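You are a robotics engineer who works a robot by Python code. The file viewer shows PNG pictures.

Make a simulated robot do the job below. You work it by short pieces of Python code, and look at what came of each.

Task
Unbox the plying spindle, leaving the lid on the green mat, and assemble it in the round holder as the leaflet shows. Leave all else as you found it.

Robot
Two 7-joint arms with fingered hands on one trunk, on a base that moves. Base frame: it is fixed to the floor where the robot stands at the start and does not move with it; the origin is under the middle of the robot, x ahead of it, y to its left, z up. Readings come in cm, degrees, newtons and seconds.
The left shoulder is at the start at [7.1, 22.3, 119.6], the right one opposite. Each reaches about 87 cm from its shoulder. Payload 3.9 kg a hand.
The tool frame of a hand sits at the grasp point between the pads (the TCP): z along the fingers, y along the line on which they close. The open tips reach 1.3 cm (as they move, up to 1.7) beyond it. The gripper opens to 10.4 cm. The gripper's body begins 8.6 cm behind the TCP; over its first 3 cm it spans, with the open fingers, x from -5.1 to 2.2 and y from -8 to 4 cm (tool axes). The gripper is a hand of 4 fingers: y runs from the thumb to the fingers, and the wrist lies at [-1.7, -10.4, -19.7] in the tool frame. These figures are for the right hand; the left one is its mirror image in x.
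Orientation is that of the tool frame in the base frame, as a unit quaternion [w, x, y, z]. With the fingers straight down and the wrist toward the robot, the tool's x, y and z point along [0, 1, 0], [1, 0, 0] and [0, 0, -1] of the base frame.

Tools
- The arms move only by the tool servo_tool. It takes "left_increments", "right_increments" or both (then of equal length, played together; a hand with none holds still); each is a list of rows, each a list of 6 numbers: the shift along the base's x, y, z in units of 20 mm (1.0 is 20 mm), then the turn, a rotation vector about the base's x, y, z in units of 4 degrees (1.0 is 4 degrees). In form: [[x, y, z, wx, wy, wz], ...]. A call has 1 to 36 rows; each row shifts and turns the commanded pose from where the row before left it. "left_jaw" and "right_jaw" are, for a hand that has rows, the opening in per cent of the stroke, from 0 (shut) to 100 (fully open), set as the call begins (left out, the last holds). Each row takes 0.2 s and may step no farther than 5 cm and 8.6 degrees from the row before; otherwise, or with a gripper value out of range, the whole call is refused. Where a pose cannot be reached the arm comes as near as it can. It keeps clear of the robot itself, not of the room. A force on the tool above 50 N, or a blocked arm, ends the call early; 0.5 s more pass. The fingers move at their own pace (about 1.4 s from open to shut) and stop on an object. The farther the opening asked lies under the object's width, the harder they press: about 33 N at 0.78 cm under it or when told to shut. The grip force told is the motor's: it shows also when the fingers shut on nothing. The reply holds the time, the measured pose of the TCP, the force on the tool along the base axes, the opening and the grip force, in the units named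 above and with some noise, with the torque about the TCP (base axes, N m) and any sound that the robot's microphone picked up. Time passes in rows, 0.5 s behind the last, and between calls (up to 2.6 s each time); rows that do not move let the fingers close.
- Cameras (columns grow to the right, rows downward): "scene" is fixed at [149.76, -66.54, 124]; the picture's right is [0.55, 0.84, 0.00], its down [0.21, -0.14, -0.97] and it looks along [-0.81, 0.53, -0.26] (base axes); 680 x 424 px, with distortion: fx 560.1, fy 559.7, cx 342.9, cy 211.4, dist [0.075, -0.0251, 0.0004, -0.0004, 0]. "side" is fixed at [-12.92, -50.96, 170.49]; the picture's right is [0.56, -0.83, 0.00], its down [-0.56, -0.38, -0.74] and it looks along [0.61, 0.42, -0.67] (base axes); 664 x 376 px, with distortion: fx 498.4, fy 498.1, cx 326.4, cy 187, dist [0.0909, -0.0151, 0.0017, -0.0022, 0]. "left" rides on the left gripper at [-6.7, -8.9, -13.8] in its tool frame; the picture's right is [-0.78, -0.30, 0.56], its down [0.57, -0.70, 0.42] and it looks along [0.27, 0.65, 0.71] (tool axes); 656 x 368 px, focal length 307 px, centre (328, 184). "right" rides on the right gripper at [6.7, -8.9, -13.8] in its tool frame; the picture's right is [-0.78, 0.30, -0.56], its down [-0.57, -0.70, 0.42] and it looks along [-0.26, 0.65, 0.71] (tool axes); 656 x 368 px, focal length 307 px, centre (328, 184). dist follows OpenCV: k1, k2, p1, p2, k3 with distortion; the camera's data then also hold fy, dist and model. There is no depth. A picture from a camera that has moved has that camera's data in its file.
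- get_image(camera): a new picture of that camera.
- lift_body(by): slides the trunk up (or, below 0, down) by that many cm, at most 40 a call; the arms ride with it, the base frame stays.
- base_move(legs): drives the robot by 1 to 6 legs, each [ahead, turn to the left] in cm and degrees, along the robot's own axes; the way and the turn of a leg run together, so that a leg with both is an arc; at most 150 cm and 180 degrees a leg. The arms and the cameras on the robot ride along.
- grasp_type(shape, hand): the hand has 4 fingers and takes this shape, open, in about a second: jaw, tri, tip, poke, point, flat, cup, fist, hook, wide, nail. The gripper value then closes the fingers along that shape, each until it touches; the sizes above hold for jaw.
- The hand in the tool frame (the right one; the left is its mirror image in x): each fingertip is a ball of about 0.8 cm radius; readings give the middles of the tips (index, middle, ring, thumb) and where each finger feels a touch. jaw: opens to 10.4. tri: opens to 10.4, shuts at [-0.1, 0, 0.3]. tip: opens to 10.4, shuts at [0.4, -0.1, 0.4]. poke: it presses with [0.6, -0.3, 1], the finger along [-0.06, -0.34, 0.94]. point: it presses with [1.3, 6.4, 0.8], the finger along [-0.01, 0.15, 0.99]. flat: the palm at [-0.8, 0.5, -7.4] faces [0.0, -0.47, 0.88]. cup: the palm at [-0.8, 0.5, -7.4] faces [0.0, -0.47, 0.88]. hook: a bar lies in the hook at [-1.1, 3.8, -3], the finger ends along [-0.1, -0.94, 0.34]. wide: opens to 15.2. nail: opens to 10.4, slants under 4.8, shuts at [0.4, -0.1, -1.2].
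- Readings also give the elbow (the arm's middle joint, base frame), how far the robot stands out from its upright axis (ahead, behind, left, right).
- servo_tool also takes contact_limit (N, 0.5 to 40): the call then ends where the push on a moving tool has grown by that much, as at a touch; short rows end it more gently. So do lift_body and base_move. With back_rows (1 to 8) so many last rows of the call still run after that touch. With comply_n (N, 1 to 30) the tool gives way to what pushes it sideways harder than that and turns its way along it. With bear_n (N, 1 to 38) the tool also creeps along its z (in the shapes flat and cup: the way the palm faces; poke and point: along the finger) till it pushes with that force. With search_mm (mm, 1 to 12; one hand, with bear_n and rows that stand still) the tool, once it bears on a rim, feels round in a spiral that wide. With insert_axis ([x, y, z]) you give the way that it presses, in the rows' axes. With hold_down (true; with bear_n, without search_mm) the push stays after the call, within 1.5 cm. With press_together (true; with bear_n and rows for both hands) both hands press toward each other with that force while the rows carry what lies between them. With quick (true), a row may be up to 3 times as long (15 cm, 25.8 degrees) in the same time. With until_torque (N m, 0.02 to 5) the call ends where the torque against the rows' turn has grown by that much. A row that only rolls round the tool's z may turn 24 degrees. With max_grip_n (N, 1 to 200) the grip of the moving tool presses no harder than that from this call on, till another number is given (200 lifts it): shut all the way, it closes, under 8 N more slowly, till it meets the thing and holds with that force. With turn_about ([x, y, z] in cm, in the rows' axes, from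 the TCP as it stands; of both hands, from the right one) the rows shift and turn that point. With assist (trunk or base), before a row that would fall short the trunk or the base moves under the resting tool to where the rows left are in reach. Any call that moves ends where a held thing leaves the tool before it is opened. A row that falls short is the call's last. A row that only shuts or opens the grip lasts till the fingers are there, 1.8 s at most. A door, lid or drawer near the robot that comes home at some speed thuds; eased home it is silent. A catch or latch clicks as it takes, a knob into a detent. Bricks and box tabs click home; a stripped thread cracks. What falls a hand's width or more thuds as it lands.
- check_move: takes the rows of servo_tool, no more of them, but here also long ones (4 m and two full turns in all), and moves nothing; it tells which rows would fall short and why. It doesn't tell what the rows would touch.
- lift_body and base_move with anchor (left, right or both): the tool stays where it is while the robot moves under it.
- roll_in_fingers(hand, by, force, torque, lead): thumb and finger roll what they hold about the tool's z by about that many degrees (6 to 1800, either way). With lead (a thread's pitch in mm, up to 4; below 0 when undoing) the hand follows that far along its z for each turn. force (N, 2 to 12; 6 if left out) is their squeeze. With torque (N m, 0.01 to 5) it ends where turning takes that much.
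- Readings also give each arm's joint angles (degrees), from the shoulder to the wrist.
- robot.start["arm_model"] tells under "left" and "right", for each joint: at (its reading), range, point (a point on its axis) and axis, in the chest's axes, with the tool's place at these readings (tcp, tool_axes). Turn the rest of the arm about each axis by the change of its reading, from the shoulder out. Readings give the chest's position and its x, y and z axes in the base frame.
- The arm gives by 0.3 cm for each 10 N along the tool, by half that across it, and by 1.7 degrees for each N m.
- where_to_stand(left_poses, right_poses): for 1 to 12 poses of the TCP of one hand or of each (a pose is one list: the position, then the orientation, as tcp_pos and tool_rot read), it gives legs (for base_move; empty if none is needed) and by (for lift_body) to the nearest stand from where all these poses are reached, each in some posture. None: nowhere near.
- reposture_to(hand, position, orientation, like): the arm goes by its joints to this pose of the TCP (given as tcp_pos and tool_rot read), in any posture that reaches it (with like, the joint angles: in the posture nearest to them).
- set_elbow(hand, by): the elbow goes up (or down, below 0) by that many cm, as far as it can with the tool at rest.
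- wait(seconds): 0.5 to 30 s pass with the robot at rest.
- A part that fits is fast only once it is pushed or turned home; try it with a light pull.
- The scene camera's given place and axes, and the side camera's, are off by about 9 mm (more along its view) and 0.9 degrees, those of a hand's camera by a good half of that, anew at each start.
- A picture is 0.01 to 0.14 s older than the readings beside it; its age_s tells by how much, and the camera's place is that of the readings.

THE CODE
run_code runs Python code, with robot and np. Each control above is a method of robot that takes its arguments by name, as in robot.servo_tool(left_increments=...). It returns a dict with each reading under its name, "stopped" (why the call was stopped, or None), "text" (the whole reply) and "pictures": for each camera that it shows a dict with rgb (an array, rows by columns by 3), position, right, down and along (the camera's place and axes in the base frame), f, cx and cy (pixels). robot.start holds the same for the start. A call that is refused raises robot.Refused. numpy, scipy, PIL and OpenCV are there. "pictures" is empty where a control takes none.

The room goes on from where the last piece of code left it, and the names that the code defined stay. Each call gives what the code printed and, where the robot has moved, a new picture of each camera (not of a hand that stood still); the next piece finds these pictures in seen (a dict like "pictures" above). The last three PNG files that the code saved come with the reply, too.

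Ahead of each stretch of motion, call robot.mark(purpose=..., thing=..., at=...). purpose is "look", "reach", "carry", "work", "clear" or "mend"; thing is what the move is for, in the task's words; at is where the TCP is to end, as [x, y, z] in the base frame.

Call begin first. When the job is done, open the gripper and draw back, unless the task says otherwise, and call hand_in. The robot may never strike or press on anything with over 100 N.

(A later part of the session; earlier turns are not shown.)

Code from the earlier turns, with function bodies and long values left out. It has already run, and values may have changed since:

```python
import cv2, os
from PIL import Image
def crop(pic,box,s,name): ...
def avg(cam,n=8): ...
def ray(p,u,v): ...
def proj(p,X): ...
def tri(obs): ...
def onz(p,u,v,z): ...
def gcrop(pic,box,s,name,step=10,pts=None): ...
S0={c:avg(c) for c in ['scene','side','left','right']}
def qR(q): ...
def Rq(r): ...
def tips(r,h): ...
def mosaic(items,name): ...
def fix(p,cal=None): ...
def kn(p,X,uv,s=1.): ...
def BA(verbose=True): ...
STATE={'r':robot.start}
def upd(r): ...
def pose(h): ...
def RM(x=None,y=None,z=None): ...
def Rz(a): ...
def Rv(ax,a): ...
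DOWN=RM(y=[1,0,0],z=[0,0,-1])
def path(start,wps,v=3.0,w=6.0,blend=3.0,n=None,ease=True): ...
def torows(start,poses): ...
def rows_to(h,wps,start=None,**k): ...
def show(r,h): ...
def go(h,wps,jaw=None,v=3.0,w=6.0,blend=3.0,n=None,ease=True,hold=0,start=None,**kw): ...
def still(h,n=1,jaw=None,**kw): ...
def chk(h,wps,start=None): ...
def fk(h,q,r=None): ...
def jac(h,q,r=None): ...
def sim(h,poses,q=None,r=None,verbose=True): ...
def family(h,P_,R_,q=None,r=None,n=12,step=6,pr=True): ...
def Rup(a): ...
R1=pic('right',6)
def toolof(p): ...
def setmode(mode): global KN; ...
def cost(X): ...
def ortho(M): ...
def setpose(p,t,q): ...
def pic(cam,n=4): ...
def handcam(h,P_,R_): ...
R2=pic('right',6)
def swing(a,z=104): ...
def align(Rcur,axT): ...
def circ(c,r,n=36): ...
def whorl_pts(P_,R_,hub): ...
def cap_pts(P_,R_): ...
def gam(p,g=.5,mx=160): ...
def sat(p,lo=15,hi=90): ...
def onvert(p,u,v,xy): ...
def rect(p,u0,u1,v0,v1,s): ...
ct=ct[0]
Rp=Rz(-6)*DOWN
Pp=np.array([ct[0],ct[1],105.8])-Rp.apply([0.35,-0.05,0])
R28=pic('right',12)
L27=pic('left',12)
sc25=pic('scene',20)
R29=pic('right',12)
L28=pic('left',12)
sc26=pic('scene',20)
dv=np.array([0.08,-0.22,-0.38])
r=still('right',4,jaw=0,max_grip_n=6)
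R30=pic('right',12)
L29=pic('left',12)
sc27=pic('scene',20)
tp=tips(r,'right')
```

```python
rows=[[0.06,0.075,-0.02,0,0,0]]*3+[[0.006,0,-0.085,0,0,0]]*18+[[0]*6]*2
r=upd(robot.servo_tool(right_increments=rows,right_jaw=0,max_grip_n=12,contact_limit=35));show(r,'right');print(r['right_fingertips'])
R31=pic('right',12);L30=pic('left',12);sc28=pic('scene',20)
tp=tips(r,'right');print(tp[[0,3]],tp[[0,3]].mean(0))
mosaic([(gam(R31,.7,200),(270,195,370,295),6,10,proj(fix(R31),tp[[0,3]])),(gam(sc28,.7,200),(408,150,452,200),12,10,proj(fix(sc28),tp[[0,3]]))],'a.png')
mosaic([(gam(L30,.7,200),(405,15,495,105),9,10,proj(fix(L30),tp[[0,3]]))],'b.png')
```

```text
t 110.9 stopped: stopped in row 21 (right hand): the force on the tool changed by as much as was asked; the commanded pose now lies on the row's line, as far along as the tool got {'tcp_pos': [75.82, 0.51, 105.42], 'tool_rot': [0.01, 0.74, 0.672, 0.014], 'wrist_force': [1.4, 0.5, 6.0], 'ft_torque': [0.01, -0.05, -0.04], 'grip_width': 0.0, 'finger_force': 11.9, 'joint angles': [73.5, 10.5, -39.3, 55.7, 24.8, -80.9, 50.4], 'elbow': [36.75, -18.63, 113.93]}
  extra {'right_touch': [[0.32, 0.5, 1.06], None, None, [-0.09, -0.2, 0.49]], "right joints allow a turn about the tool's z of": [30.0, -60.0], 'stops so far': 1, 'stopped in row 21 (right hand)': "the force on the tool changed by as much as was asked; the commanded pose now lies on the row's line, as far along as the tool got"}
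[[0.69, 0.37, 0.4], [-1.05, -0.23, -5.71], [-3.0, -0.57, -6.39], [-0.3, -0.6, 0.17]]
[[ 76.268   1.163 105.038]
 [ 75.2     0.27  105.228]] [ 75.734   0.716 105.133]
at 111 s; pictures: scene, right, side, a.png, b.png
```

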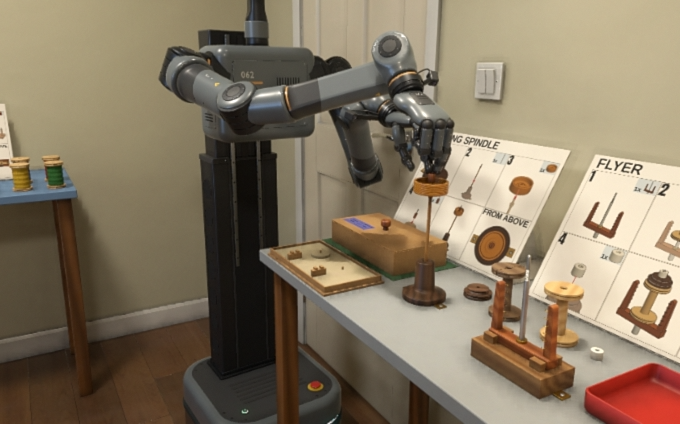

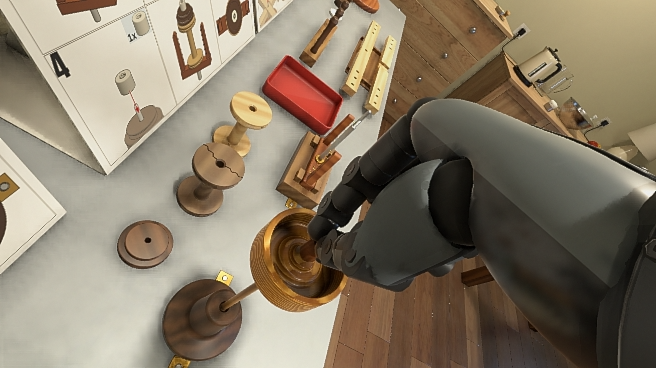

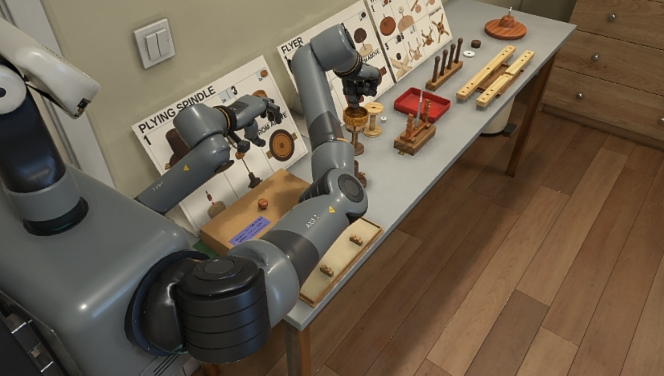

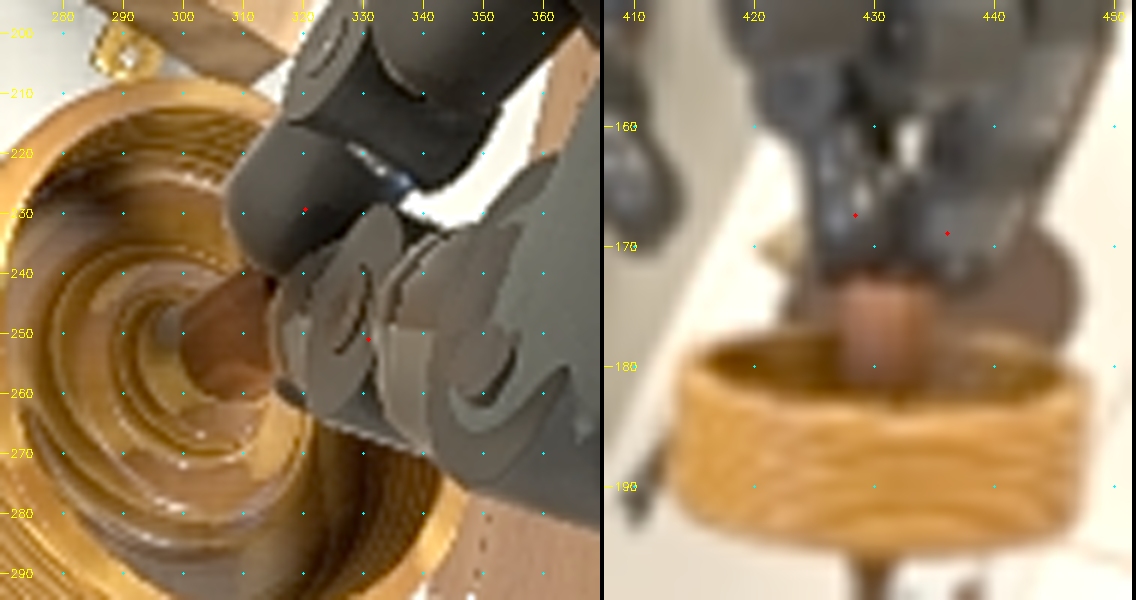

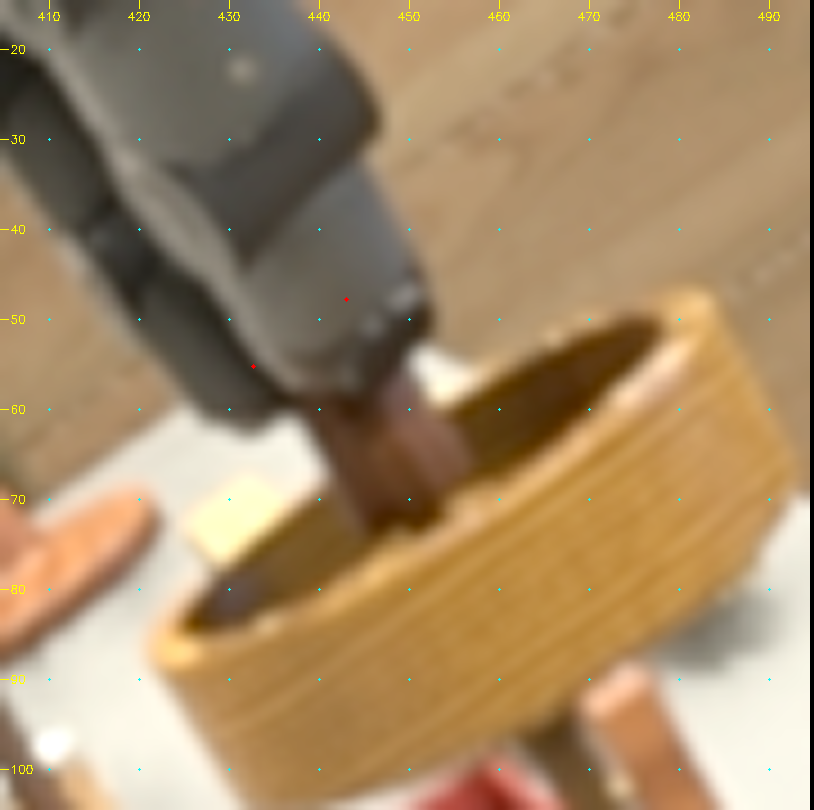

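```python
rows=[[-0.08,-0.05,0.12,0,0,0]]*3+[[0,0,0.13,0,0,0]]*3+[[0]*6]*3
r=upd(robot.servo_tool(right_increments=rows));show(r,'right');print(r['right_fingertips'])
R32=pic('right',12);L31=pic('left',12);sc29=pic('scene',20)
tp=tips(r,'right');print(tp[[0,3]],tp[[0,3]].mean(0))
mosaic([(gam(R32,.7,200),(270,195,370,295),6,10,proj(fix(R32),tp[[0,3]])),(gam(sc29,.7,200),(408,150,452,200),12,10,proj(fix(sc29),tp[[0,3]]))],'a.png')
mosaic([(gam(L31,.7,200),(405,15,495,105),9,10,proj(fix(L31),tp[[0,3]]))],'b.png')
```

```text
t 113.2 stopped: None {'tcp_pos': [75.6, 0.14, 106.46], 'tool_rot': [0.008, 0.74, 0.672, 0.013], 'wrist_force': [0.1, 0.0, -0.9], 'ft_torque': [-0.01, -0.08, 0.02], 'grip_width': 0.0, 'finger_force': 7.5, 'joint angles': [73.5, 11.3, -38.4, 57.9, 24.9, -83.0, 50.1], 'elbow': [37.05, -19.05, 114.02]}
  extra {'left_mean force': [0.22, 0.13, 0.35], 'right_mean force': [-0.13, 0.08, -0.33], 'right_touch': [[0.25, 0.44, 0.93], None, None, [-0.05, -0.01, 0.2]], "right joints allow a turn about the tool's z of": [30.0, -70.0], 'stops so far': 1}
[[0.67, 0.31, 0.34], [-1.05, -0.23, -5.71], [-3.0, -0.57, -6.39], [-0.23, -0.54, 0.2]]
[[ 75.983   0.779 106.135]
 [ 75.047  -0.036 106.242]] [ 75.515   0.372 106.189]
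at 113 s; pictures: scene, right, side, a.png, b.png
```

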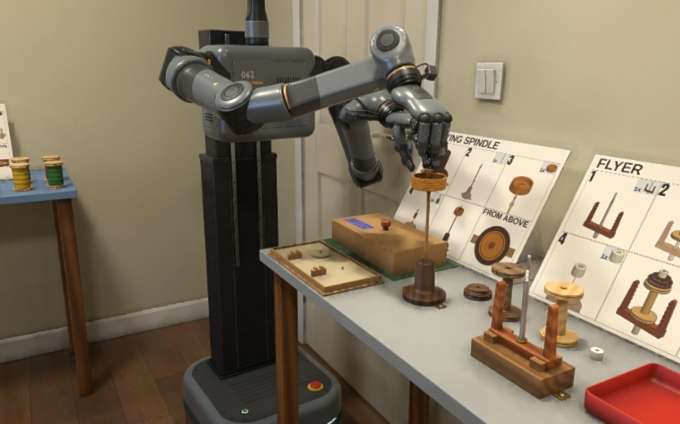

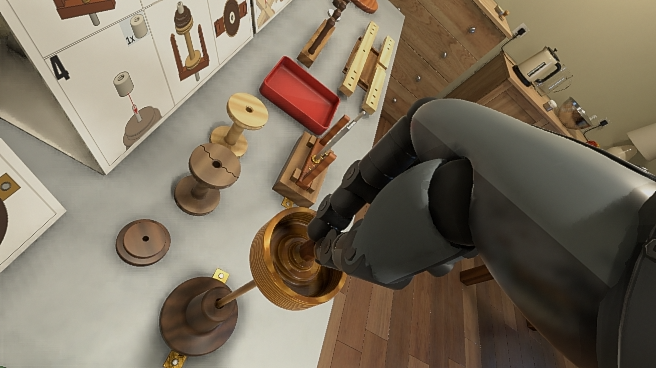

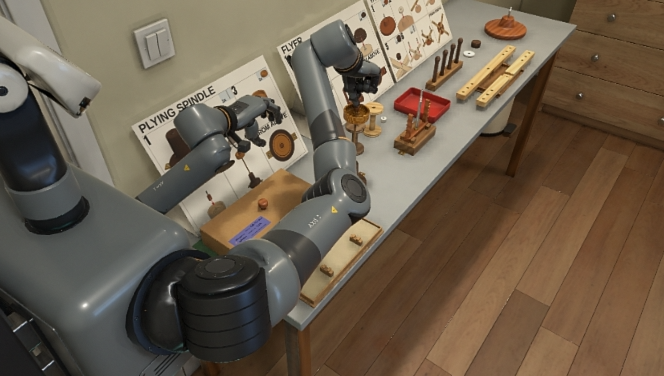

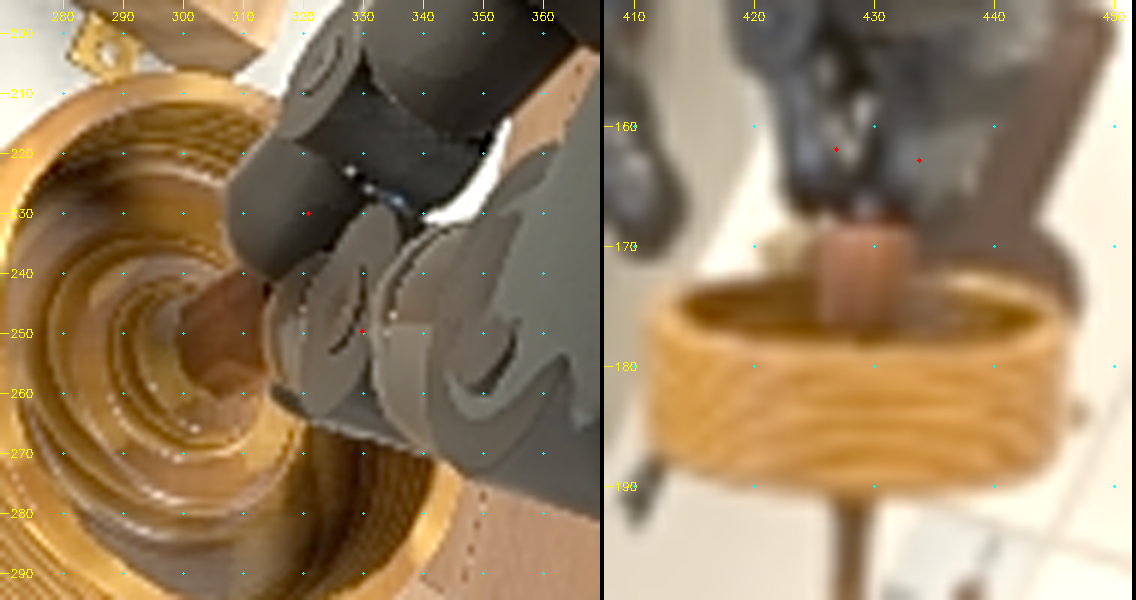

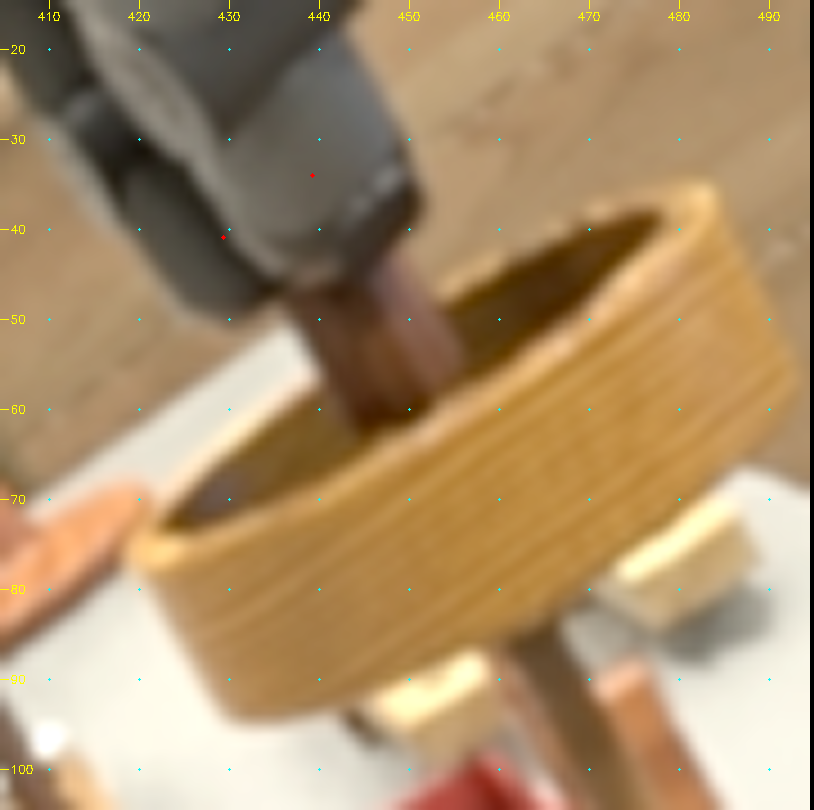

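```python
def stretch(im,lo=2,hi=98):
    im=im.astype(float);a,b=np.percentile(im,[lo,hi]);return (np.clip((im-a)/(b-a),0,1)*255).astype(np.uint8)
def ruled(im,u0,v1,s,step=.5):
    im=im.copy();Hh_,W_=im.shape[:2]
    for k in range(int(Hh_/s/step)+1):
        y=int(k*step*s);cv2.line(im,(0,y),(12,y),(0,0,255),1);cv2.putText(im,str(y),(14,y+4),0,.4,(0,0,255),1)
    return im
a=rect(S0['left'],4.5,10.8,0.6,5.4,110);g=cv2.cvtColor(a,cv2.COLOR_RGB2GRAY).astype(float)
g=np.clip((g-115)/(175-115),0,1)*255
Image.fromarray(np.hstack([ruled(a,0,0,110),np.dstack([g]*3).astype(np.uint8)])).save('a.png')
b=rect(R1,18.7,23.2,9.5,13.3,170)
c=rect(R2,18.7,23.2,9.5,13.3,170)
Image.fromarray(np.hstack([ruled(b,0,0,170,.25),c])).save('b.png')
Image.fromarray(np.hstack([rect(S0['side'],4,11.5,0.4,9,90),rect(S0['scene'],4,11.5,0.4,9,90)])).save('c.png')
```

```text
at 113 s; pictures: a.png, b.png, c.png
```

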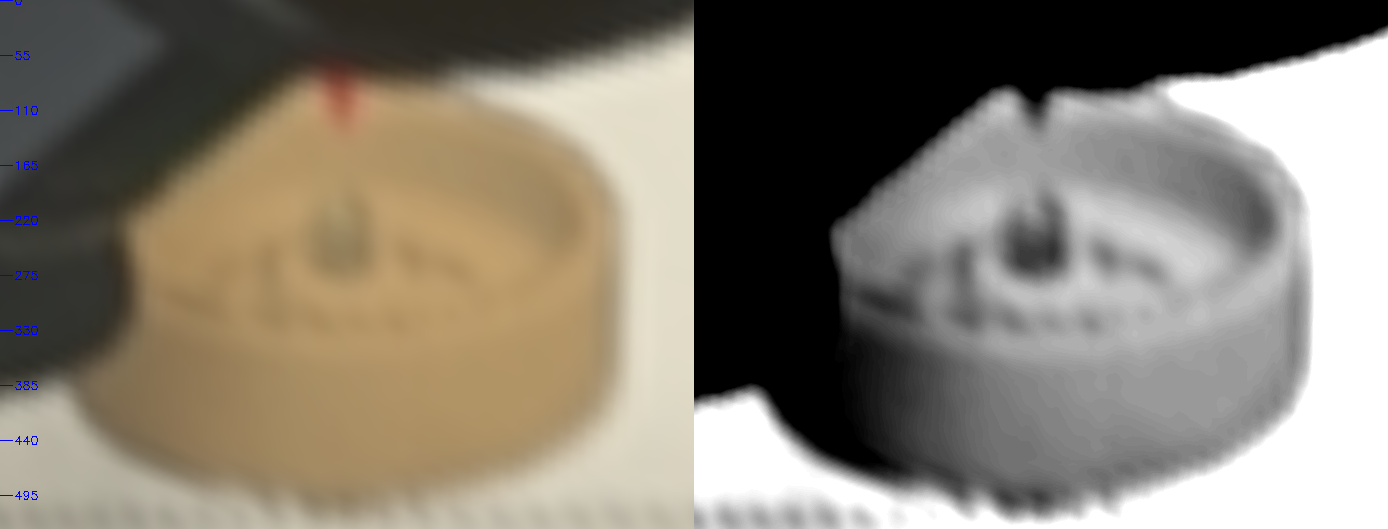

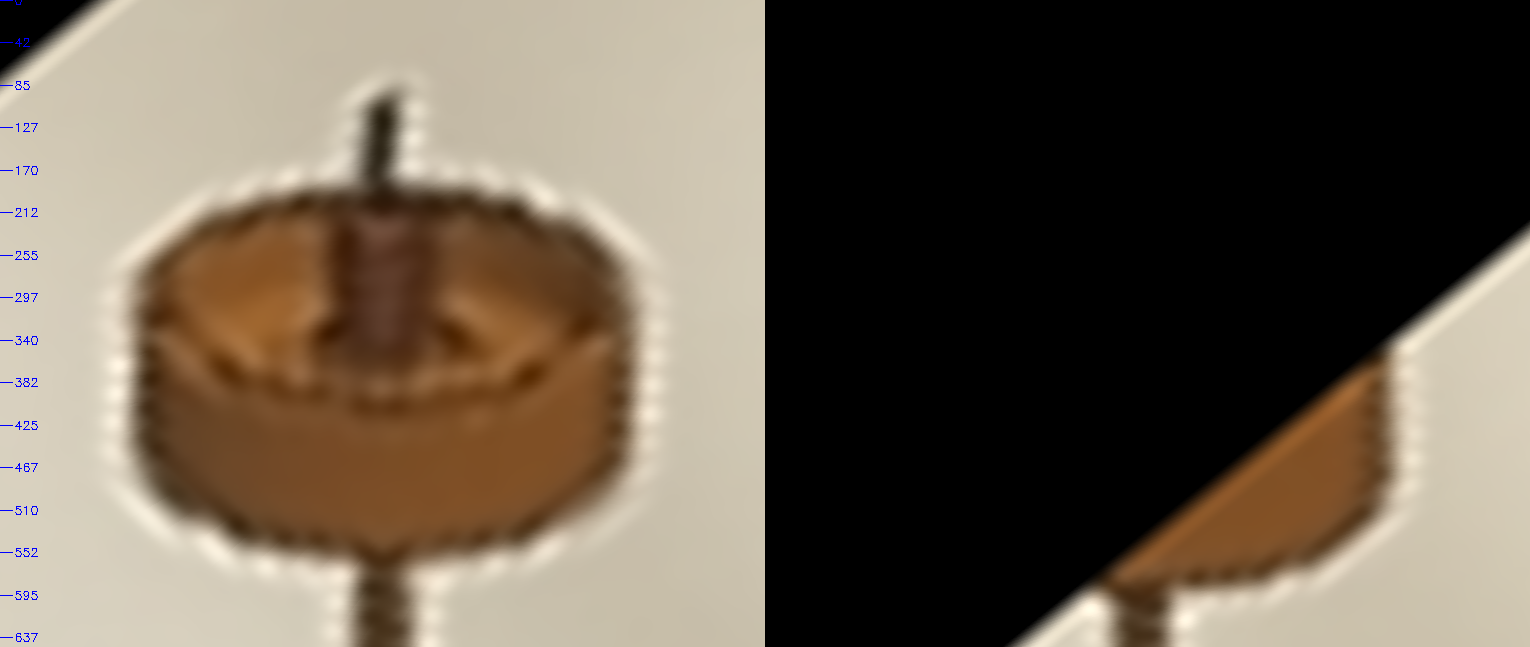

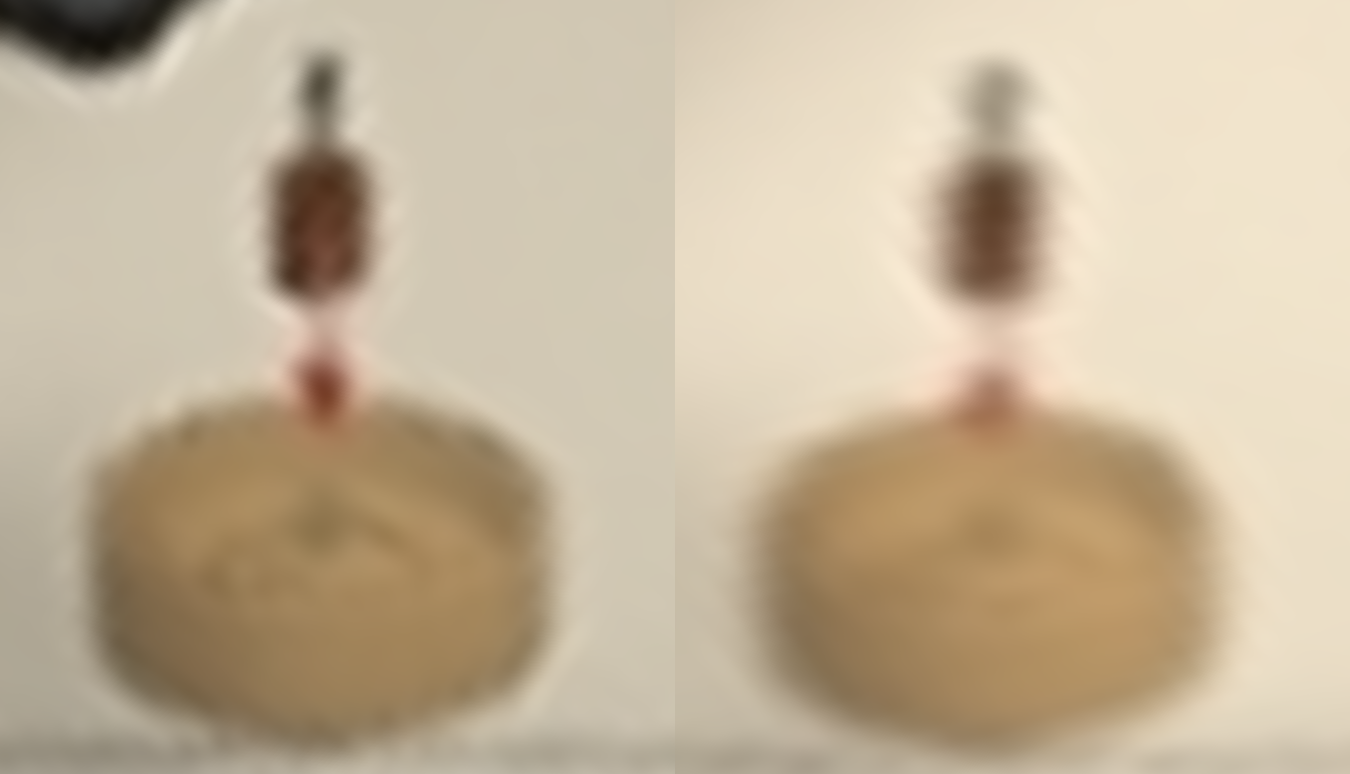

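```python
def Rleft(a,pit=0):
    z=np.array([np.cos(np.radians(a)),np.sin(np.radians(a)),0]);return RM(x=[0,0,-1],z=z)
S_=np.array([75.35,0.4,96.3])
PL0,RL0=pose('left');print(PL0,STATE['r']['left_joint angles'],STATE['r']['left_elbow'])
for a in(-25,-40,-55):
    Rs=Rleft(a);Gs=S_-Rs.apply([0.1,-0.05,0.38])
    wpL=[(Gs-Rs.apply([0,0,7])+[0,0,.8],Rs),(Gs-Rs.apply([0,0,3]),Rs)]
    psL=path((PL0,RL0),wpL,v=2.5,w=6.5,blend=2)
    print('yaw',a,len(psL))
    o=sim('left',psL+[(Gs,Rs)],verbose=False)
    for (p_,r_),x in list(zip(psL+[(Gs,Rs)],o))[::3]+[((Gs,Rs),o[-1])]: print('  ',p_.round(1),'cam',(p_+r_.apply([-6.7,-8.9,-13.8])).round(1),x[0].round(0),'elb',x[1][3].round(1),'wr',x[1][5].round(1))
```

```text
[ 58.    13.15 102.93] [13.1, 15.5, -27.0, 126.1, -18.9, -75.2, 39.1] [16.73, 28.33, 92.66]
yaw -25 18
   [ 58.2  12.9 102.8] cam [ 44.1   5.8 110.7] [ 12.  15. -27. 126. -20. -74.  41.] elb [16.3 28.  92.5] wr [ 39.2  14.1 114.4]
   [ 60.2  11.1 101.7] cam [ 45.8   5.  110.1] [  8.   8. -26. 121. -27. -61.  55.] elb [14.  25.  91.4] wr [ 40.   13.6 110.9]
   [ 62.5   9.1 100.5] cam [ 47.7   4.3 109. ] [  4.  -1. -24. 112. -38. -46.  74.] elb [11.8 20.5 90.9] wr [ 41.2  12.  106.6]
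   [64.7  7.1 99.3] cam [ 49.4   3.4 107.5] [  2. -12. -19. 101. -56. -31. 100.] elb [10.6 15.2 91.6] wr [ 42.7   9.4 102.3]
   [66.9  5.1 98.1] cam [ 51.1   2.4 105.6] [  4. -18. -12.  87. -89. -23. 148.] elb [11.6 12.8 92.5] wr [44.6  5.8 98.3]
   [70.1  2.9 96.9] cam [ 53.9   0.7 103.6] [ 16.  -7. -22.  73. -89. -39. 172.] elb [17.5 17.4 92.8] wr [47.8  1.9 95.6]
   [75.   0.6 96.4] cam [ 58.8  -1.6 103.1] [ 25.  -3. -29.  58. -77. -43. 172.] elb [21.6 18.1 94.4] wr [50.5 -0.  92.1]
   [75.   0.6 96.4] cam [ 58.8  -1.6 103.1] [ 25.  -3. -29.  58. -77. -43. 172.] elb [21.6 18.1 94.4] wr [50.5 -0.  92.1]
yaw -40 18
   [ 58.3  13.  102.8] cam [ 44.1   5.9 110.8] [ 13.  15. -27. 126. -19. -74.  41.] elb [16.4 28.1 92.5] wr [ 39.3  14.3 114.4]
   [ 60.5  11.5 101.7] cam [ 46.1   6.2 110.6] [  9.   9. -24. 121. -20. -62.  51.] elb [14.5 25.6 91.6] wr [ 40.7  15.  111.5]
   [ 62.9   9.8 100.5] cam [ 48.1   6.6 109.8] [  6.   1. -21. 115. -22. -48.  64.] elb [12.9 21.9 91.1] wr [ 42.4  15.  107.6]
   [65.4  8.1 99.3] cam [ 50.1   7.1 108.2] [  4.  -8. -16. 106. -26. -33.  76.] elb [12.  17.4 91.3] wr [ 44.2  14.  103.2]
   [67.8  6.5 98.1] cam [ 52.    7.4 106. ] [  5. -19.  -9.  94. -33. -17.  91.] elb [12.3 12.3 92.8] wr [46.2 12.  98.8]
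   [71.   4.1 96.9] cam [ 54.7   6.2 103.6] [ 12. -20.   2.  77. -98.  -3. 169.] elb [15.1 12.3 93.4] wr [49.1  8.8 95.8]
   [75.1  0.7 96.4] cam [ 58.8   2.7 103.1] [  20.  -21.    7.   64. -110.   -5.  172.] elb [18.5 11.7 94.8] wr [52.1  5.6 93.5]
   [75.1  0.7 96.4] cam [ 58.8   2.7 103.1] [  20.  -21.    7.   64. -110.   -5.  172.] elb [18.5 11.7 94.8] wr [52.1  5.6 93.5]
yaw -55 18
   [ 58.3  13.  102.8] cam [ 44.1   6.  110.8] [ 13.  15. -27. 126. -18. -74.  40.] elb [16.4 28.1 92.5] wr [ 39.4  14.4 114.5]
   [ 60.8  11.7 101.7] cam [ 46.4   7.2 111.1] [ 10.  10. -22. 122. -13. -64.  48.] elb [15.3 26.1 91.9] wr [ 41.6  16.2 112.2]
   [ 63.5  10.3 100.5] cam [ 49.    8.8 110.5] [  9.   5. -17. 116.  -7. -51.  55.] elb [14.5 23.6 91.4] wr [ 44.1  17.7 108.6]
   [66.3  8.9 99.3] cam [ 51.5  10.5 108.9] [  9.  -1. -13. 108.   0. -39.  60.] elb [14.4 21.  91.4] wr [ 46.6  18.3 104.2]
   [69.1  7.5 98.1] cam [ 54.   12.  106.4] [ 11.  -5.  -9.  99.  10. -26.  65.] elb [15.3 19.1 91.8] wr [49.3 17.8 99.3]
   [72.1  5.1 96.9] cam [ 56.9  11.3 103.6] [ 16.  -8.  -7.  87.  18. -14.  68.] elb [17.5 17.4 92.8] wr [52.3 15.2 95.2]
   [75.2  0.7 96.4] cam [ 60.    6.9 103.1] [ 24. -14.  -4.  75.  14. -10.  66.] elb [20.6 14.3 94.9] wr [55.3 10.8 94.7]
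   [75.2  0.7 96.4] cam [ 60.    6.9 103.1] [ 24. -14.  -4.  75.  14. -10.  66.] elb [20.6 14.3 94.9] wr [55.3 10.8 94.7]
at 113 s; pictures: none, as the robot has not moved
```

```python
S_=np.array([75.35,0.4,96.8]);Rs=Rleft(-55);Gs=S_-Rs.apply([0.1,-0.05,0.38])
wpL=[(Gs-Rs.apply([0,0,7])+[0,0,.6],Rs),(Gs-Rs.apply([0,0,2.6]),Rs)]
psL=path(pose('left'),wpL,v=2.5,w=6.5,blend=2)
o=chk('left',psL+[(Gs,Rs)])
if o.get('every row is in reach') is not None:
    robot.mark(purpose='reach',thing='shaft',at=Gs.round(2).tolist())
    r=upd(robot.grasp_type(shape='tri',hand='left'))
    rl=torows(pose('left'),psL)
    rr=[[-0.02,0,-0.115,0,0,0]]*4;rr+=[[0]*6]*(len(rl)-len(rr))
    r=upd(robot.servo_tool(left_increments=rl,right_increments=rr,left_jaw=26));show(r,'left');show(r,'right');print(r['left_fingertips'])
    L32=pic('left',12);R33=pic('right',12);sc30=pic('scene',16)
```

```text
every row is in reach
left fingertips at the last pose, as now bent (base frame): [[78.0, 2.2, 98.0], [78.0, 2.2, 95.9], [77.8, 2.6, 93.8], [72.8, -1.3, 96.9]]
t 118.2 stopped: None {'tcp_pos': [73.78, 2.83, 96.94], 'tool_rot': [0.625, 0.326, 0.629, -0.327], 'wrist_force': [0.5, 0.1, 0.5], 'ft_torque': [-0.01, 0.01, 0.03], 'grip_width': 2.53, 'finger_force': 0.1, 'joint angles': [20.4, -4.6, -12.4, 76.4, -9.6, -6.5, 100.3], 'elbow': [19.71, 18.55, 93.51]}
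  extra {'right_touch': [[0.19, 0.42, 0.94], None, None, [0.01, 0.0, 0.29]], "left joints allow a turn about the tool's z of": [80.0, -160.0], "right joints allow a turn about the tool's z of": [40.0, -70.0], 'stops so far': 1}
t 118.2 stopped: None {'tcp_pos': [75.37, 0.02, 105.57], 'tool_rot': [0.009, 0.74, 0.672, 0.014], 'wrist_force': [0.2, 0.5, 0.7], 'ft_torque': [0.03, -0.07, 0.01], 'grip_width': 0.0, 'finger_force': 10.5, 'joint angles': [72.2, 11.4, -38.7, 59.0, 24.3, -82.7, 50.6], 'elbow': [37.04, -19.42, 113.22]}
  extra {'right_touch': [[0.19, 0.42, 0.94], None, None, [0.01, 0.0, 0.29]], "left joints allow a turn about the tool's z of": [80.0, -160.0], "right joints allow a turn about the tool's z of": [40.0, -70.0], 'stops so far': 1}
[[-0.98, 2.07, 0.38], [1.11, 2.1, 0.42], [3.06, -0.72, -5.38], [-0.01, -2.2, 0.33]]
at 118 s; pictures: scene, right, left, side
```

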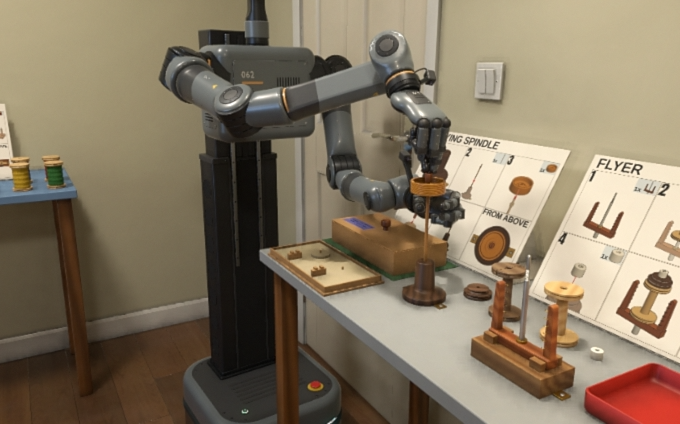

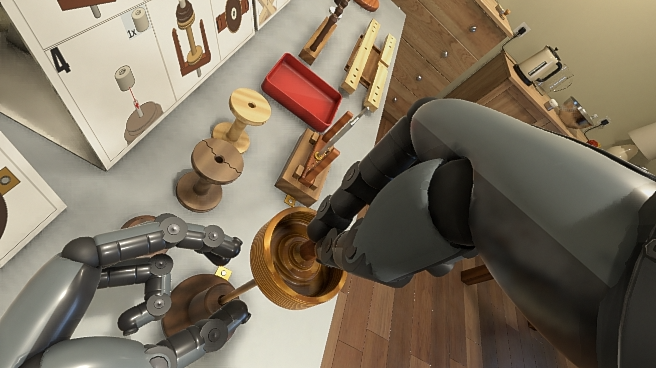

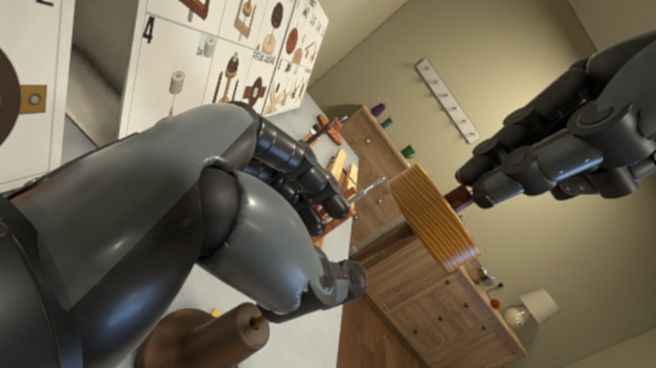

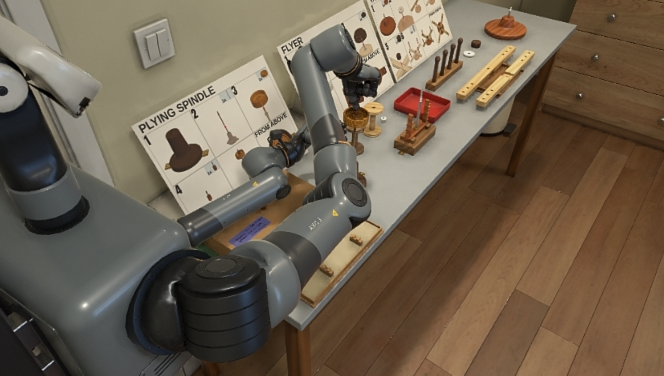

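```python
sh=np.array([[75.25,0.35,z] for z in(87.5,91,94,97,99,101,103,104.38)])
mosaic([(gam(L32,.7,200),(340,150,500,290),6,10,proj(fix(L32),sh))],'a.png')
mosaic([(gam(sc30,.7,200),(405,165,465,270),8,10,proj(fix(sc30),sh)),(gam(R33,.7,200),(200,225,290,320),7,10,proj(fix(R33),sh))],'b.png')
```

```text
at 118 s; pictures: a.png, b.png
```

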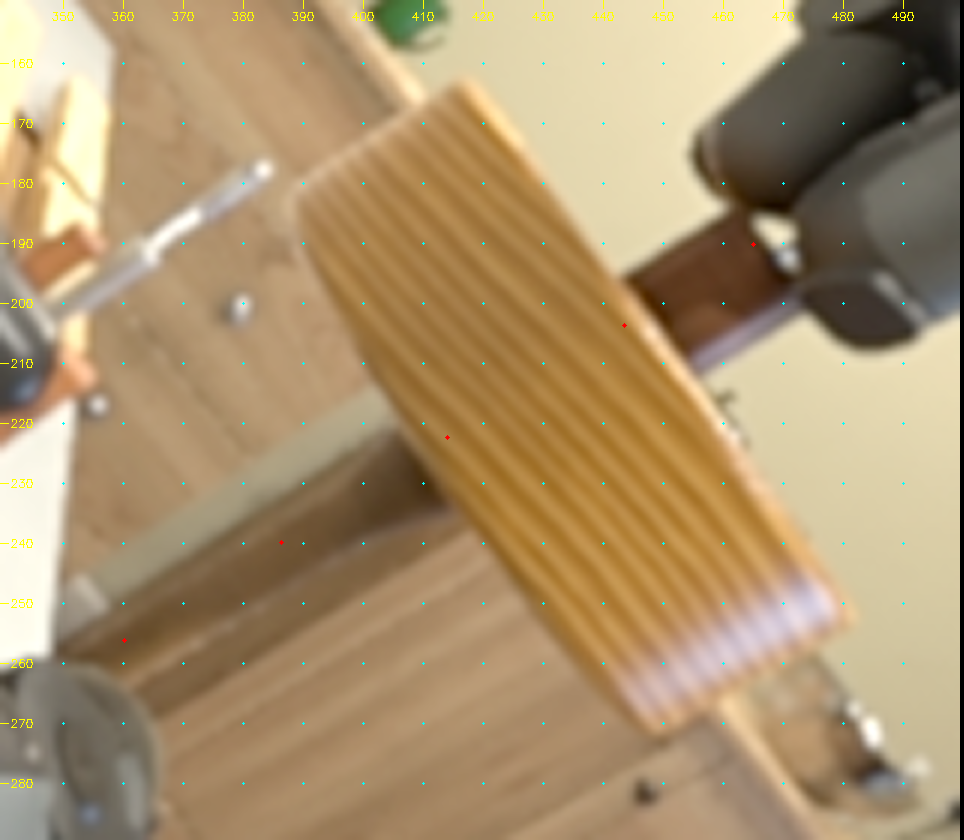

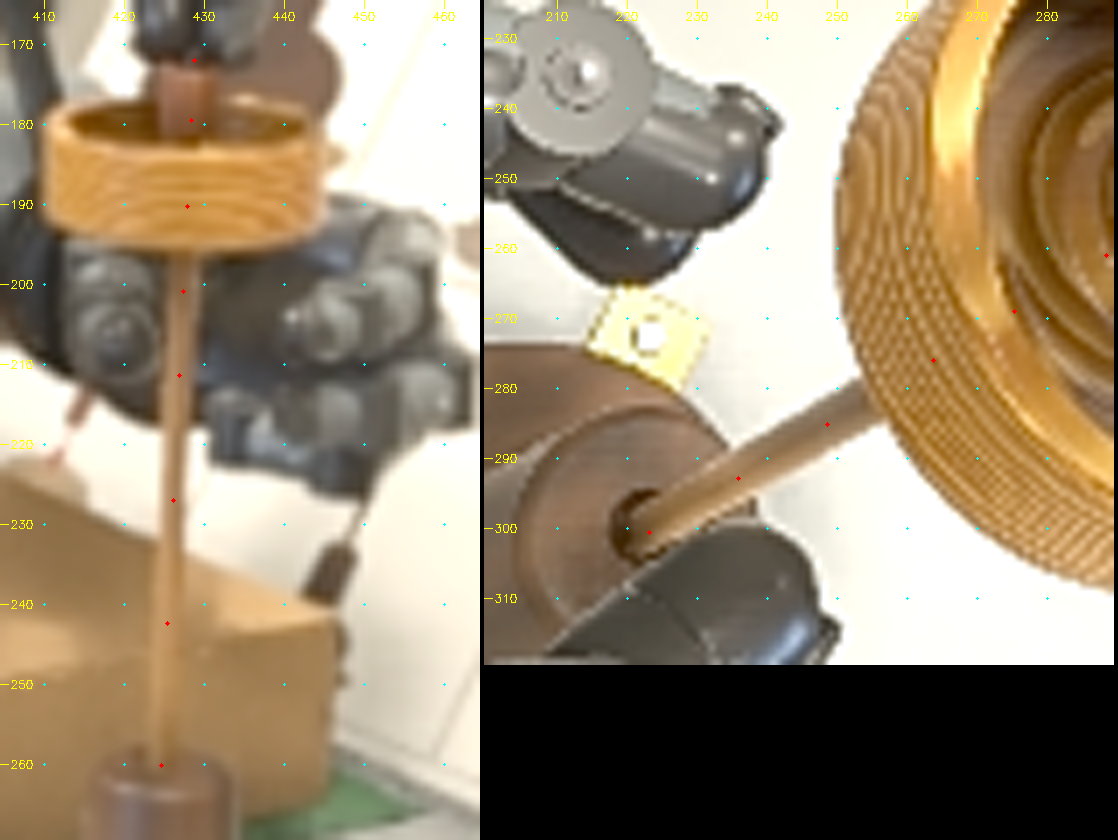

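```python
S_=np.array([75.22,0.32,96.8]);Gs=S_-Rs.apply([0.1,-0.08,0.38])
r=go('left',[(Gs,Rs)],n=3,hold=1)
PLx,RLx=pose('left');print('shaft in tool',RLx.inv().apply(S_-PLx))
r=upd(robot.servo_tool(left_increments=[[0]*6]*4,left_jaw=0,max_grip_n=14));show(r,'left');print(r['left_fingertips'])
r=still('right',2,jaw=20);print(r['right_fingertips'],r.get('left_touch'),r['left_wrist_force'])
L33=pic('left',12);R34=pic('right',12);sc31=pic('scene',16)
mosaic([(gam(L33,.7,200),(310,130,510,290),5,10,proj(fix(L33),sh))],'a.png')
mosaic([(gam(sc31,.7,200),(405,150,465,230),8,10,proj(fix(sc31),sh)),(gam(R34,.7,200),(270,195,370,295),6,10,proj(fix(R34),sh))],'b.png')
```

```text
t 119.1 stopped: None {'tcp_pos': [75.05, 0.77, 96.82], 'tool_rot': [0.627, 0.327, 0.626, -0.329], 'wrist_force': [-0.7, 0.3, -0.2], 'ft_torque': [0.0, 0.0, 0.02], 'grip_width': 2.53, 'finger_force': 0.2, 'joint angles': [23.8, -9.2, -9.2, 70.9, -11.1, -4.4, 97.7], 'elbow': [21.08, 16.36, 94.61]}
  extra {'right_touch': [[0.16, 0.53, 1.06], None, None, [-0.03, 0.08, 0.25]], "left joints allow a turn about the tool's z of": [0.0, -150.0], 'stops so far': 1}
shaft in tool [ 0.021 -0.117  0.467]
t 121.2 stopped: None {'tcp_pos': [74.94, 1.18, 96.8], 'tool_rot': [0.629, 0.326, 0.626, -0.327], 'wrist_force': [-2.7, 6.4, 0.0], 'ft_torque': [0.04, 0.0, -0.01], 'grip_width': 0.09, 'finger_force': 4.9, 'joint angles': [23.5, -8.9, -9.3, 71.3, -11.1, -4.6, 97.9], 'elbow': [20.68, 16.64, 94.72]}
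  extra {'left_mean force': [0.0, 2.22, 0.35], 'left_touch': [None, [0.87, 0.03, 0.79], None, [0.0, -0.23, 0.49]], 'right_mean force': [0.04, -0.25, 0.88], 'right_touch': [[0.24, 0.52, 1.15], None, None, [-0.06, 0.04, 0.38]], "left joints allow a turn about the tool's z of": [0.0, -150.0], 'stops so far': 1}
[[-0.68, 0.45, 0.28], [1.12, 0.54, 0.28], [2.95, -0.67, -6.0], [-0.03, -0.46, 0.11]]
t 123.5 stopped: None {'tcp_pos': [75.3, 0.02, 105.6], 'tool_rot': [0.009, 0.74, 0.672, 0.012], 'wrist_force': [-0.2, -1.0, -0.6], 'ft_torque': [0.03, 0.02, 0.01], 'grip_width': 2.31, 'finger_force': 0.0, 'joint angles': [72.0, 11.5, -38.6, 59.2, 24.3, -82.9, 50.5], 'elbow': [36.93, -19.33, 113.38]}
  extra {'left_mean force': [-1.98, 6.32, 0.43], 'left_touch': [None, [1.08, -0.04, 0.63], None, [-0.11, -0.19, 0.51]], 'right_mean force': [0.2, -0.13, 0.11], "right joints allow a turn about the tool's z of": [40.0, -70.0], 'stops so far': 1}
[[0.76, 1.69, 0.43], [-1.08, -0.26, -4.62], [-3.01, -0.68, -5.37], [-0.04, -1.83, 0.24]] [None, [1.08, -0.04, 0.63], None, [-0.11, -0.19, 0.51]] [-2.2, 6.2, 0.3]
at 123 s; pictures: scene, right, left, side, a.png, b.png
```

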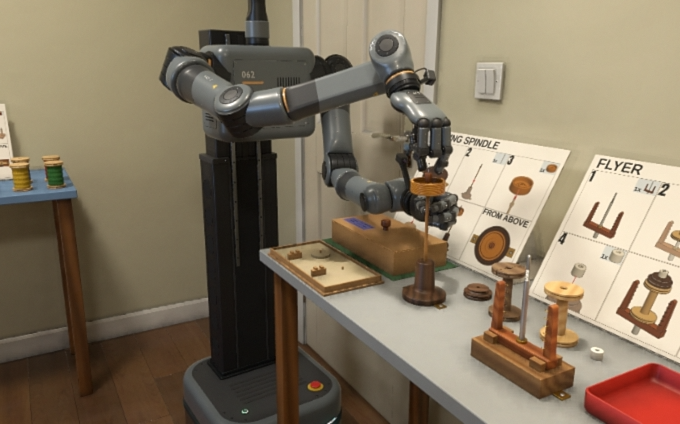

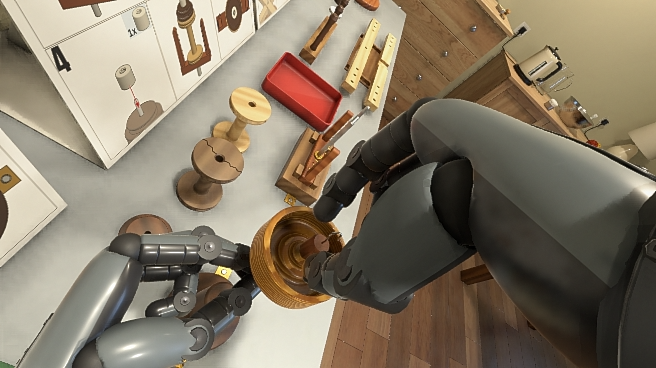

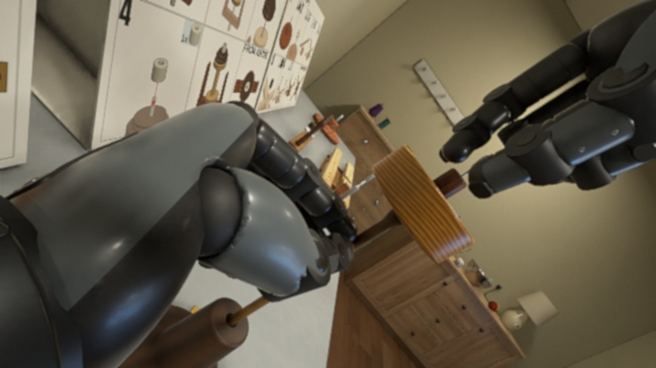

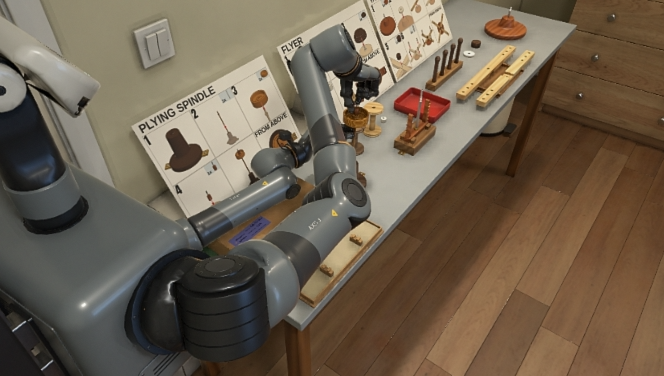

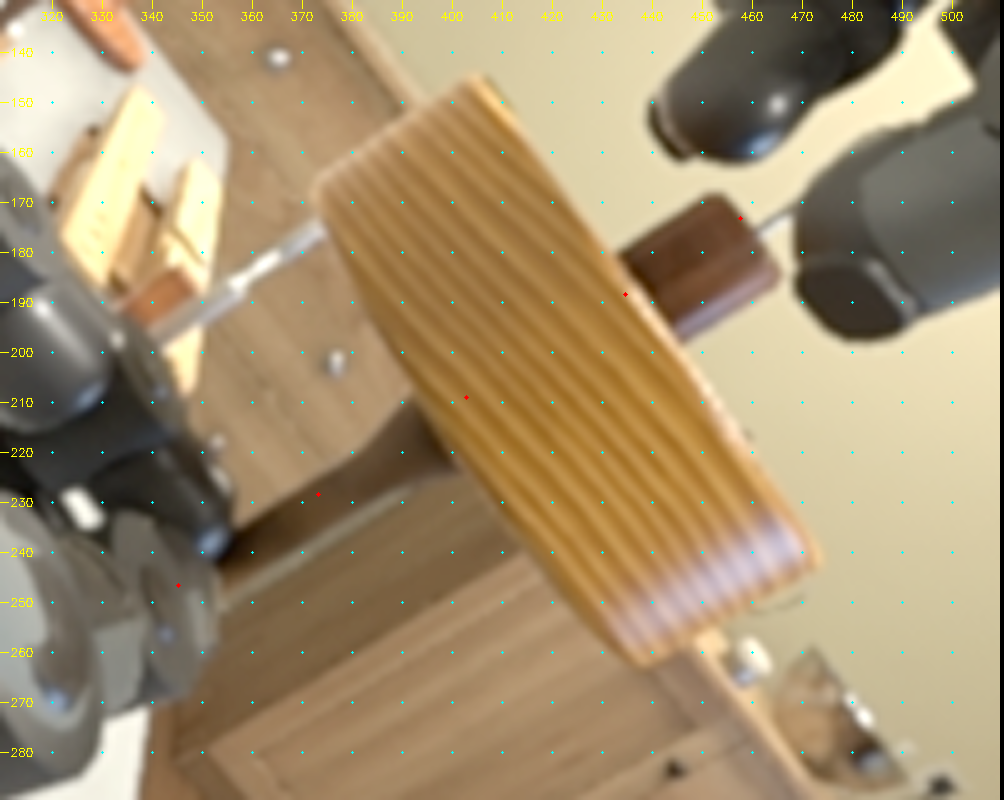

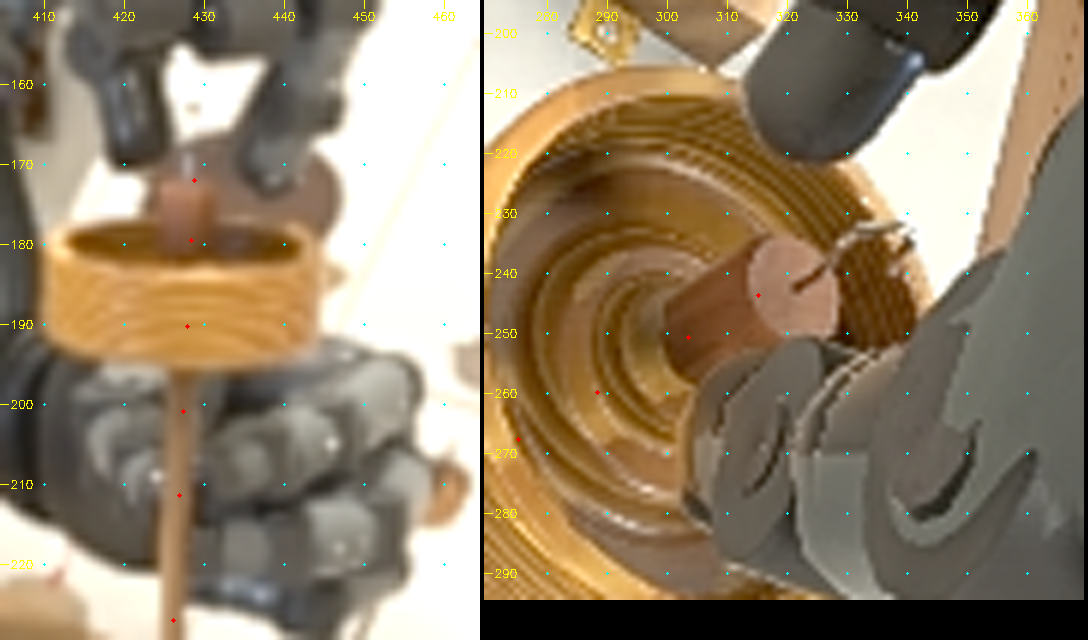

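```python
ct=tri([(fix(R34),321,242.8),(fix(sc31),427.7,172.3),(fix(L33),459,176.3)]);print(ct);ct=ct[0]
S_=np.array([75.25,0.41,0])+(ct-[75.25,0.41,0])*(96.8-83.5)/(104.38-83.5);S_[2]=96.8;print(S_)
Gs=S_-Rs.apply([0.1,-0.08,0.22]);dv=Gs-PLx;print(dv)
Pr,Rr=pose('right');Rp=Rz(0)*DOWN
Gc=np.array([ct[0],ct[1]+0.1,104.2])-Rp.apply([0.38,-0.1,0])
rr=rows_to('right',[(Gc,Rp)],n=4)
rl=[[0]*6]*2+[list(dv/4)+[0,0,0]]*2
r=upd(robot.servo_tool(left_increments=rl,right_increments=rr,left_jaw=16,right_jaw=19));show(r,'left');show(r,'right')
PLx,RLx=pose('left');print('shaft in tool',RLx.inv().apply(S_-PLx))
L34=pic('left',12);R35=pic('right',12);sc32=pic('scene',16)
sh=np.array([S_+(ct-S_)*t for t in(-1,-.5,0,.3,.5,1)])
mosaic([(gam(L34,.7,200),(310,130,510,290),5,10,proj(fix(L34),sh))],'a.png')
mosaic([(gam(sc32,.7,200),(405,150,465,230),8,10,proj(fix(sc32),sh)),(gam(R35,.7,200),(270,195,370,295),6,10,proj(fix(R35),sh))],'b.png')
```

```text
(array([ 75.45,   0.01, 104.39]), [0.03, 0.07, 0.06])
[75.377  0.155 96.8  ]
[ 0.267 -0.389  0.08 ]
t 127.0 stopped: None {'tcp_pos': [75.31, 0.44, 96.98], 'tool_rot': [0.627, 0.327, 0.627, -0.328], 'wrist_force': [-0.1, -0.2, -0.3], 'ft_torque': [-0.02, 0.01, 0.01], 'grip_width': 1.73, 'finger_force': 0.1, 'joint angles': [24.8, -9.2, -9.0, 68.6, -18.2, -3.1, 105.0], 'elbow': [21.3, 16.17, 94.73]}
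  extra {"left joints allow a turn about the tool's z of": [0.0, -150.0], "right joints allow a turn about the tool's z of": [40.0, -60.0], 'stops so far': 1}
t 127.0 stopped: None {'tcp_pos': [75.66, -0.32, 104.19], 'tool_rot': [-0.002, 0.707, 0.707, 0.001], 'wrist_force': [-0.1, 0.1, -0.8], 'ft_torque': [0.0, 0.01, -0.01], 'grip_width': 1.88, 'finger_force': 0.1, 'joint angles': [71.6, 11.8, -38.0, 57.7, 27.7, -80.1, 44.0], 'elbow': [36.95, -19.61, 113.24]}
  extra {"left joints allow a turn about the tool's z of": [0.0, -150.0], "right joints allow a turn about the tool's z of": [40.0, -60.0], 'stops so far': 1}
shaft in tool [ 0.18  -0.107  0.272]
at 127 s; pictures: scene, right, left, side, a.png, b.png
```

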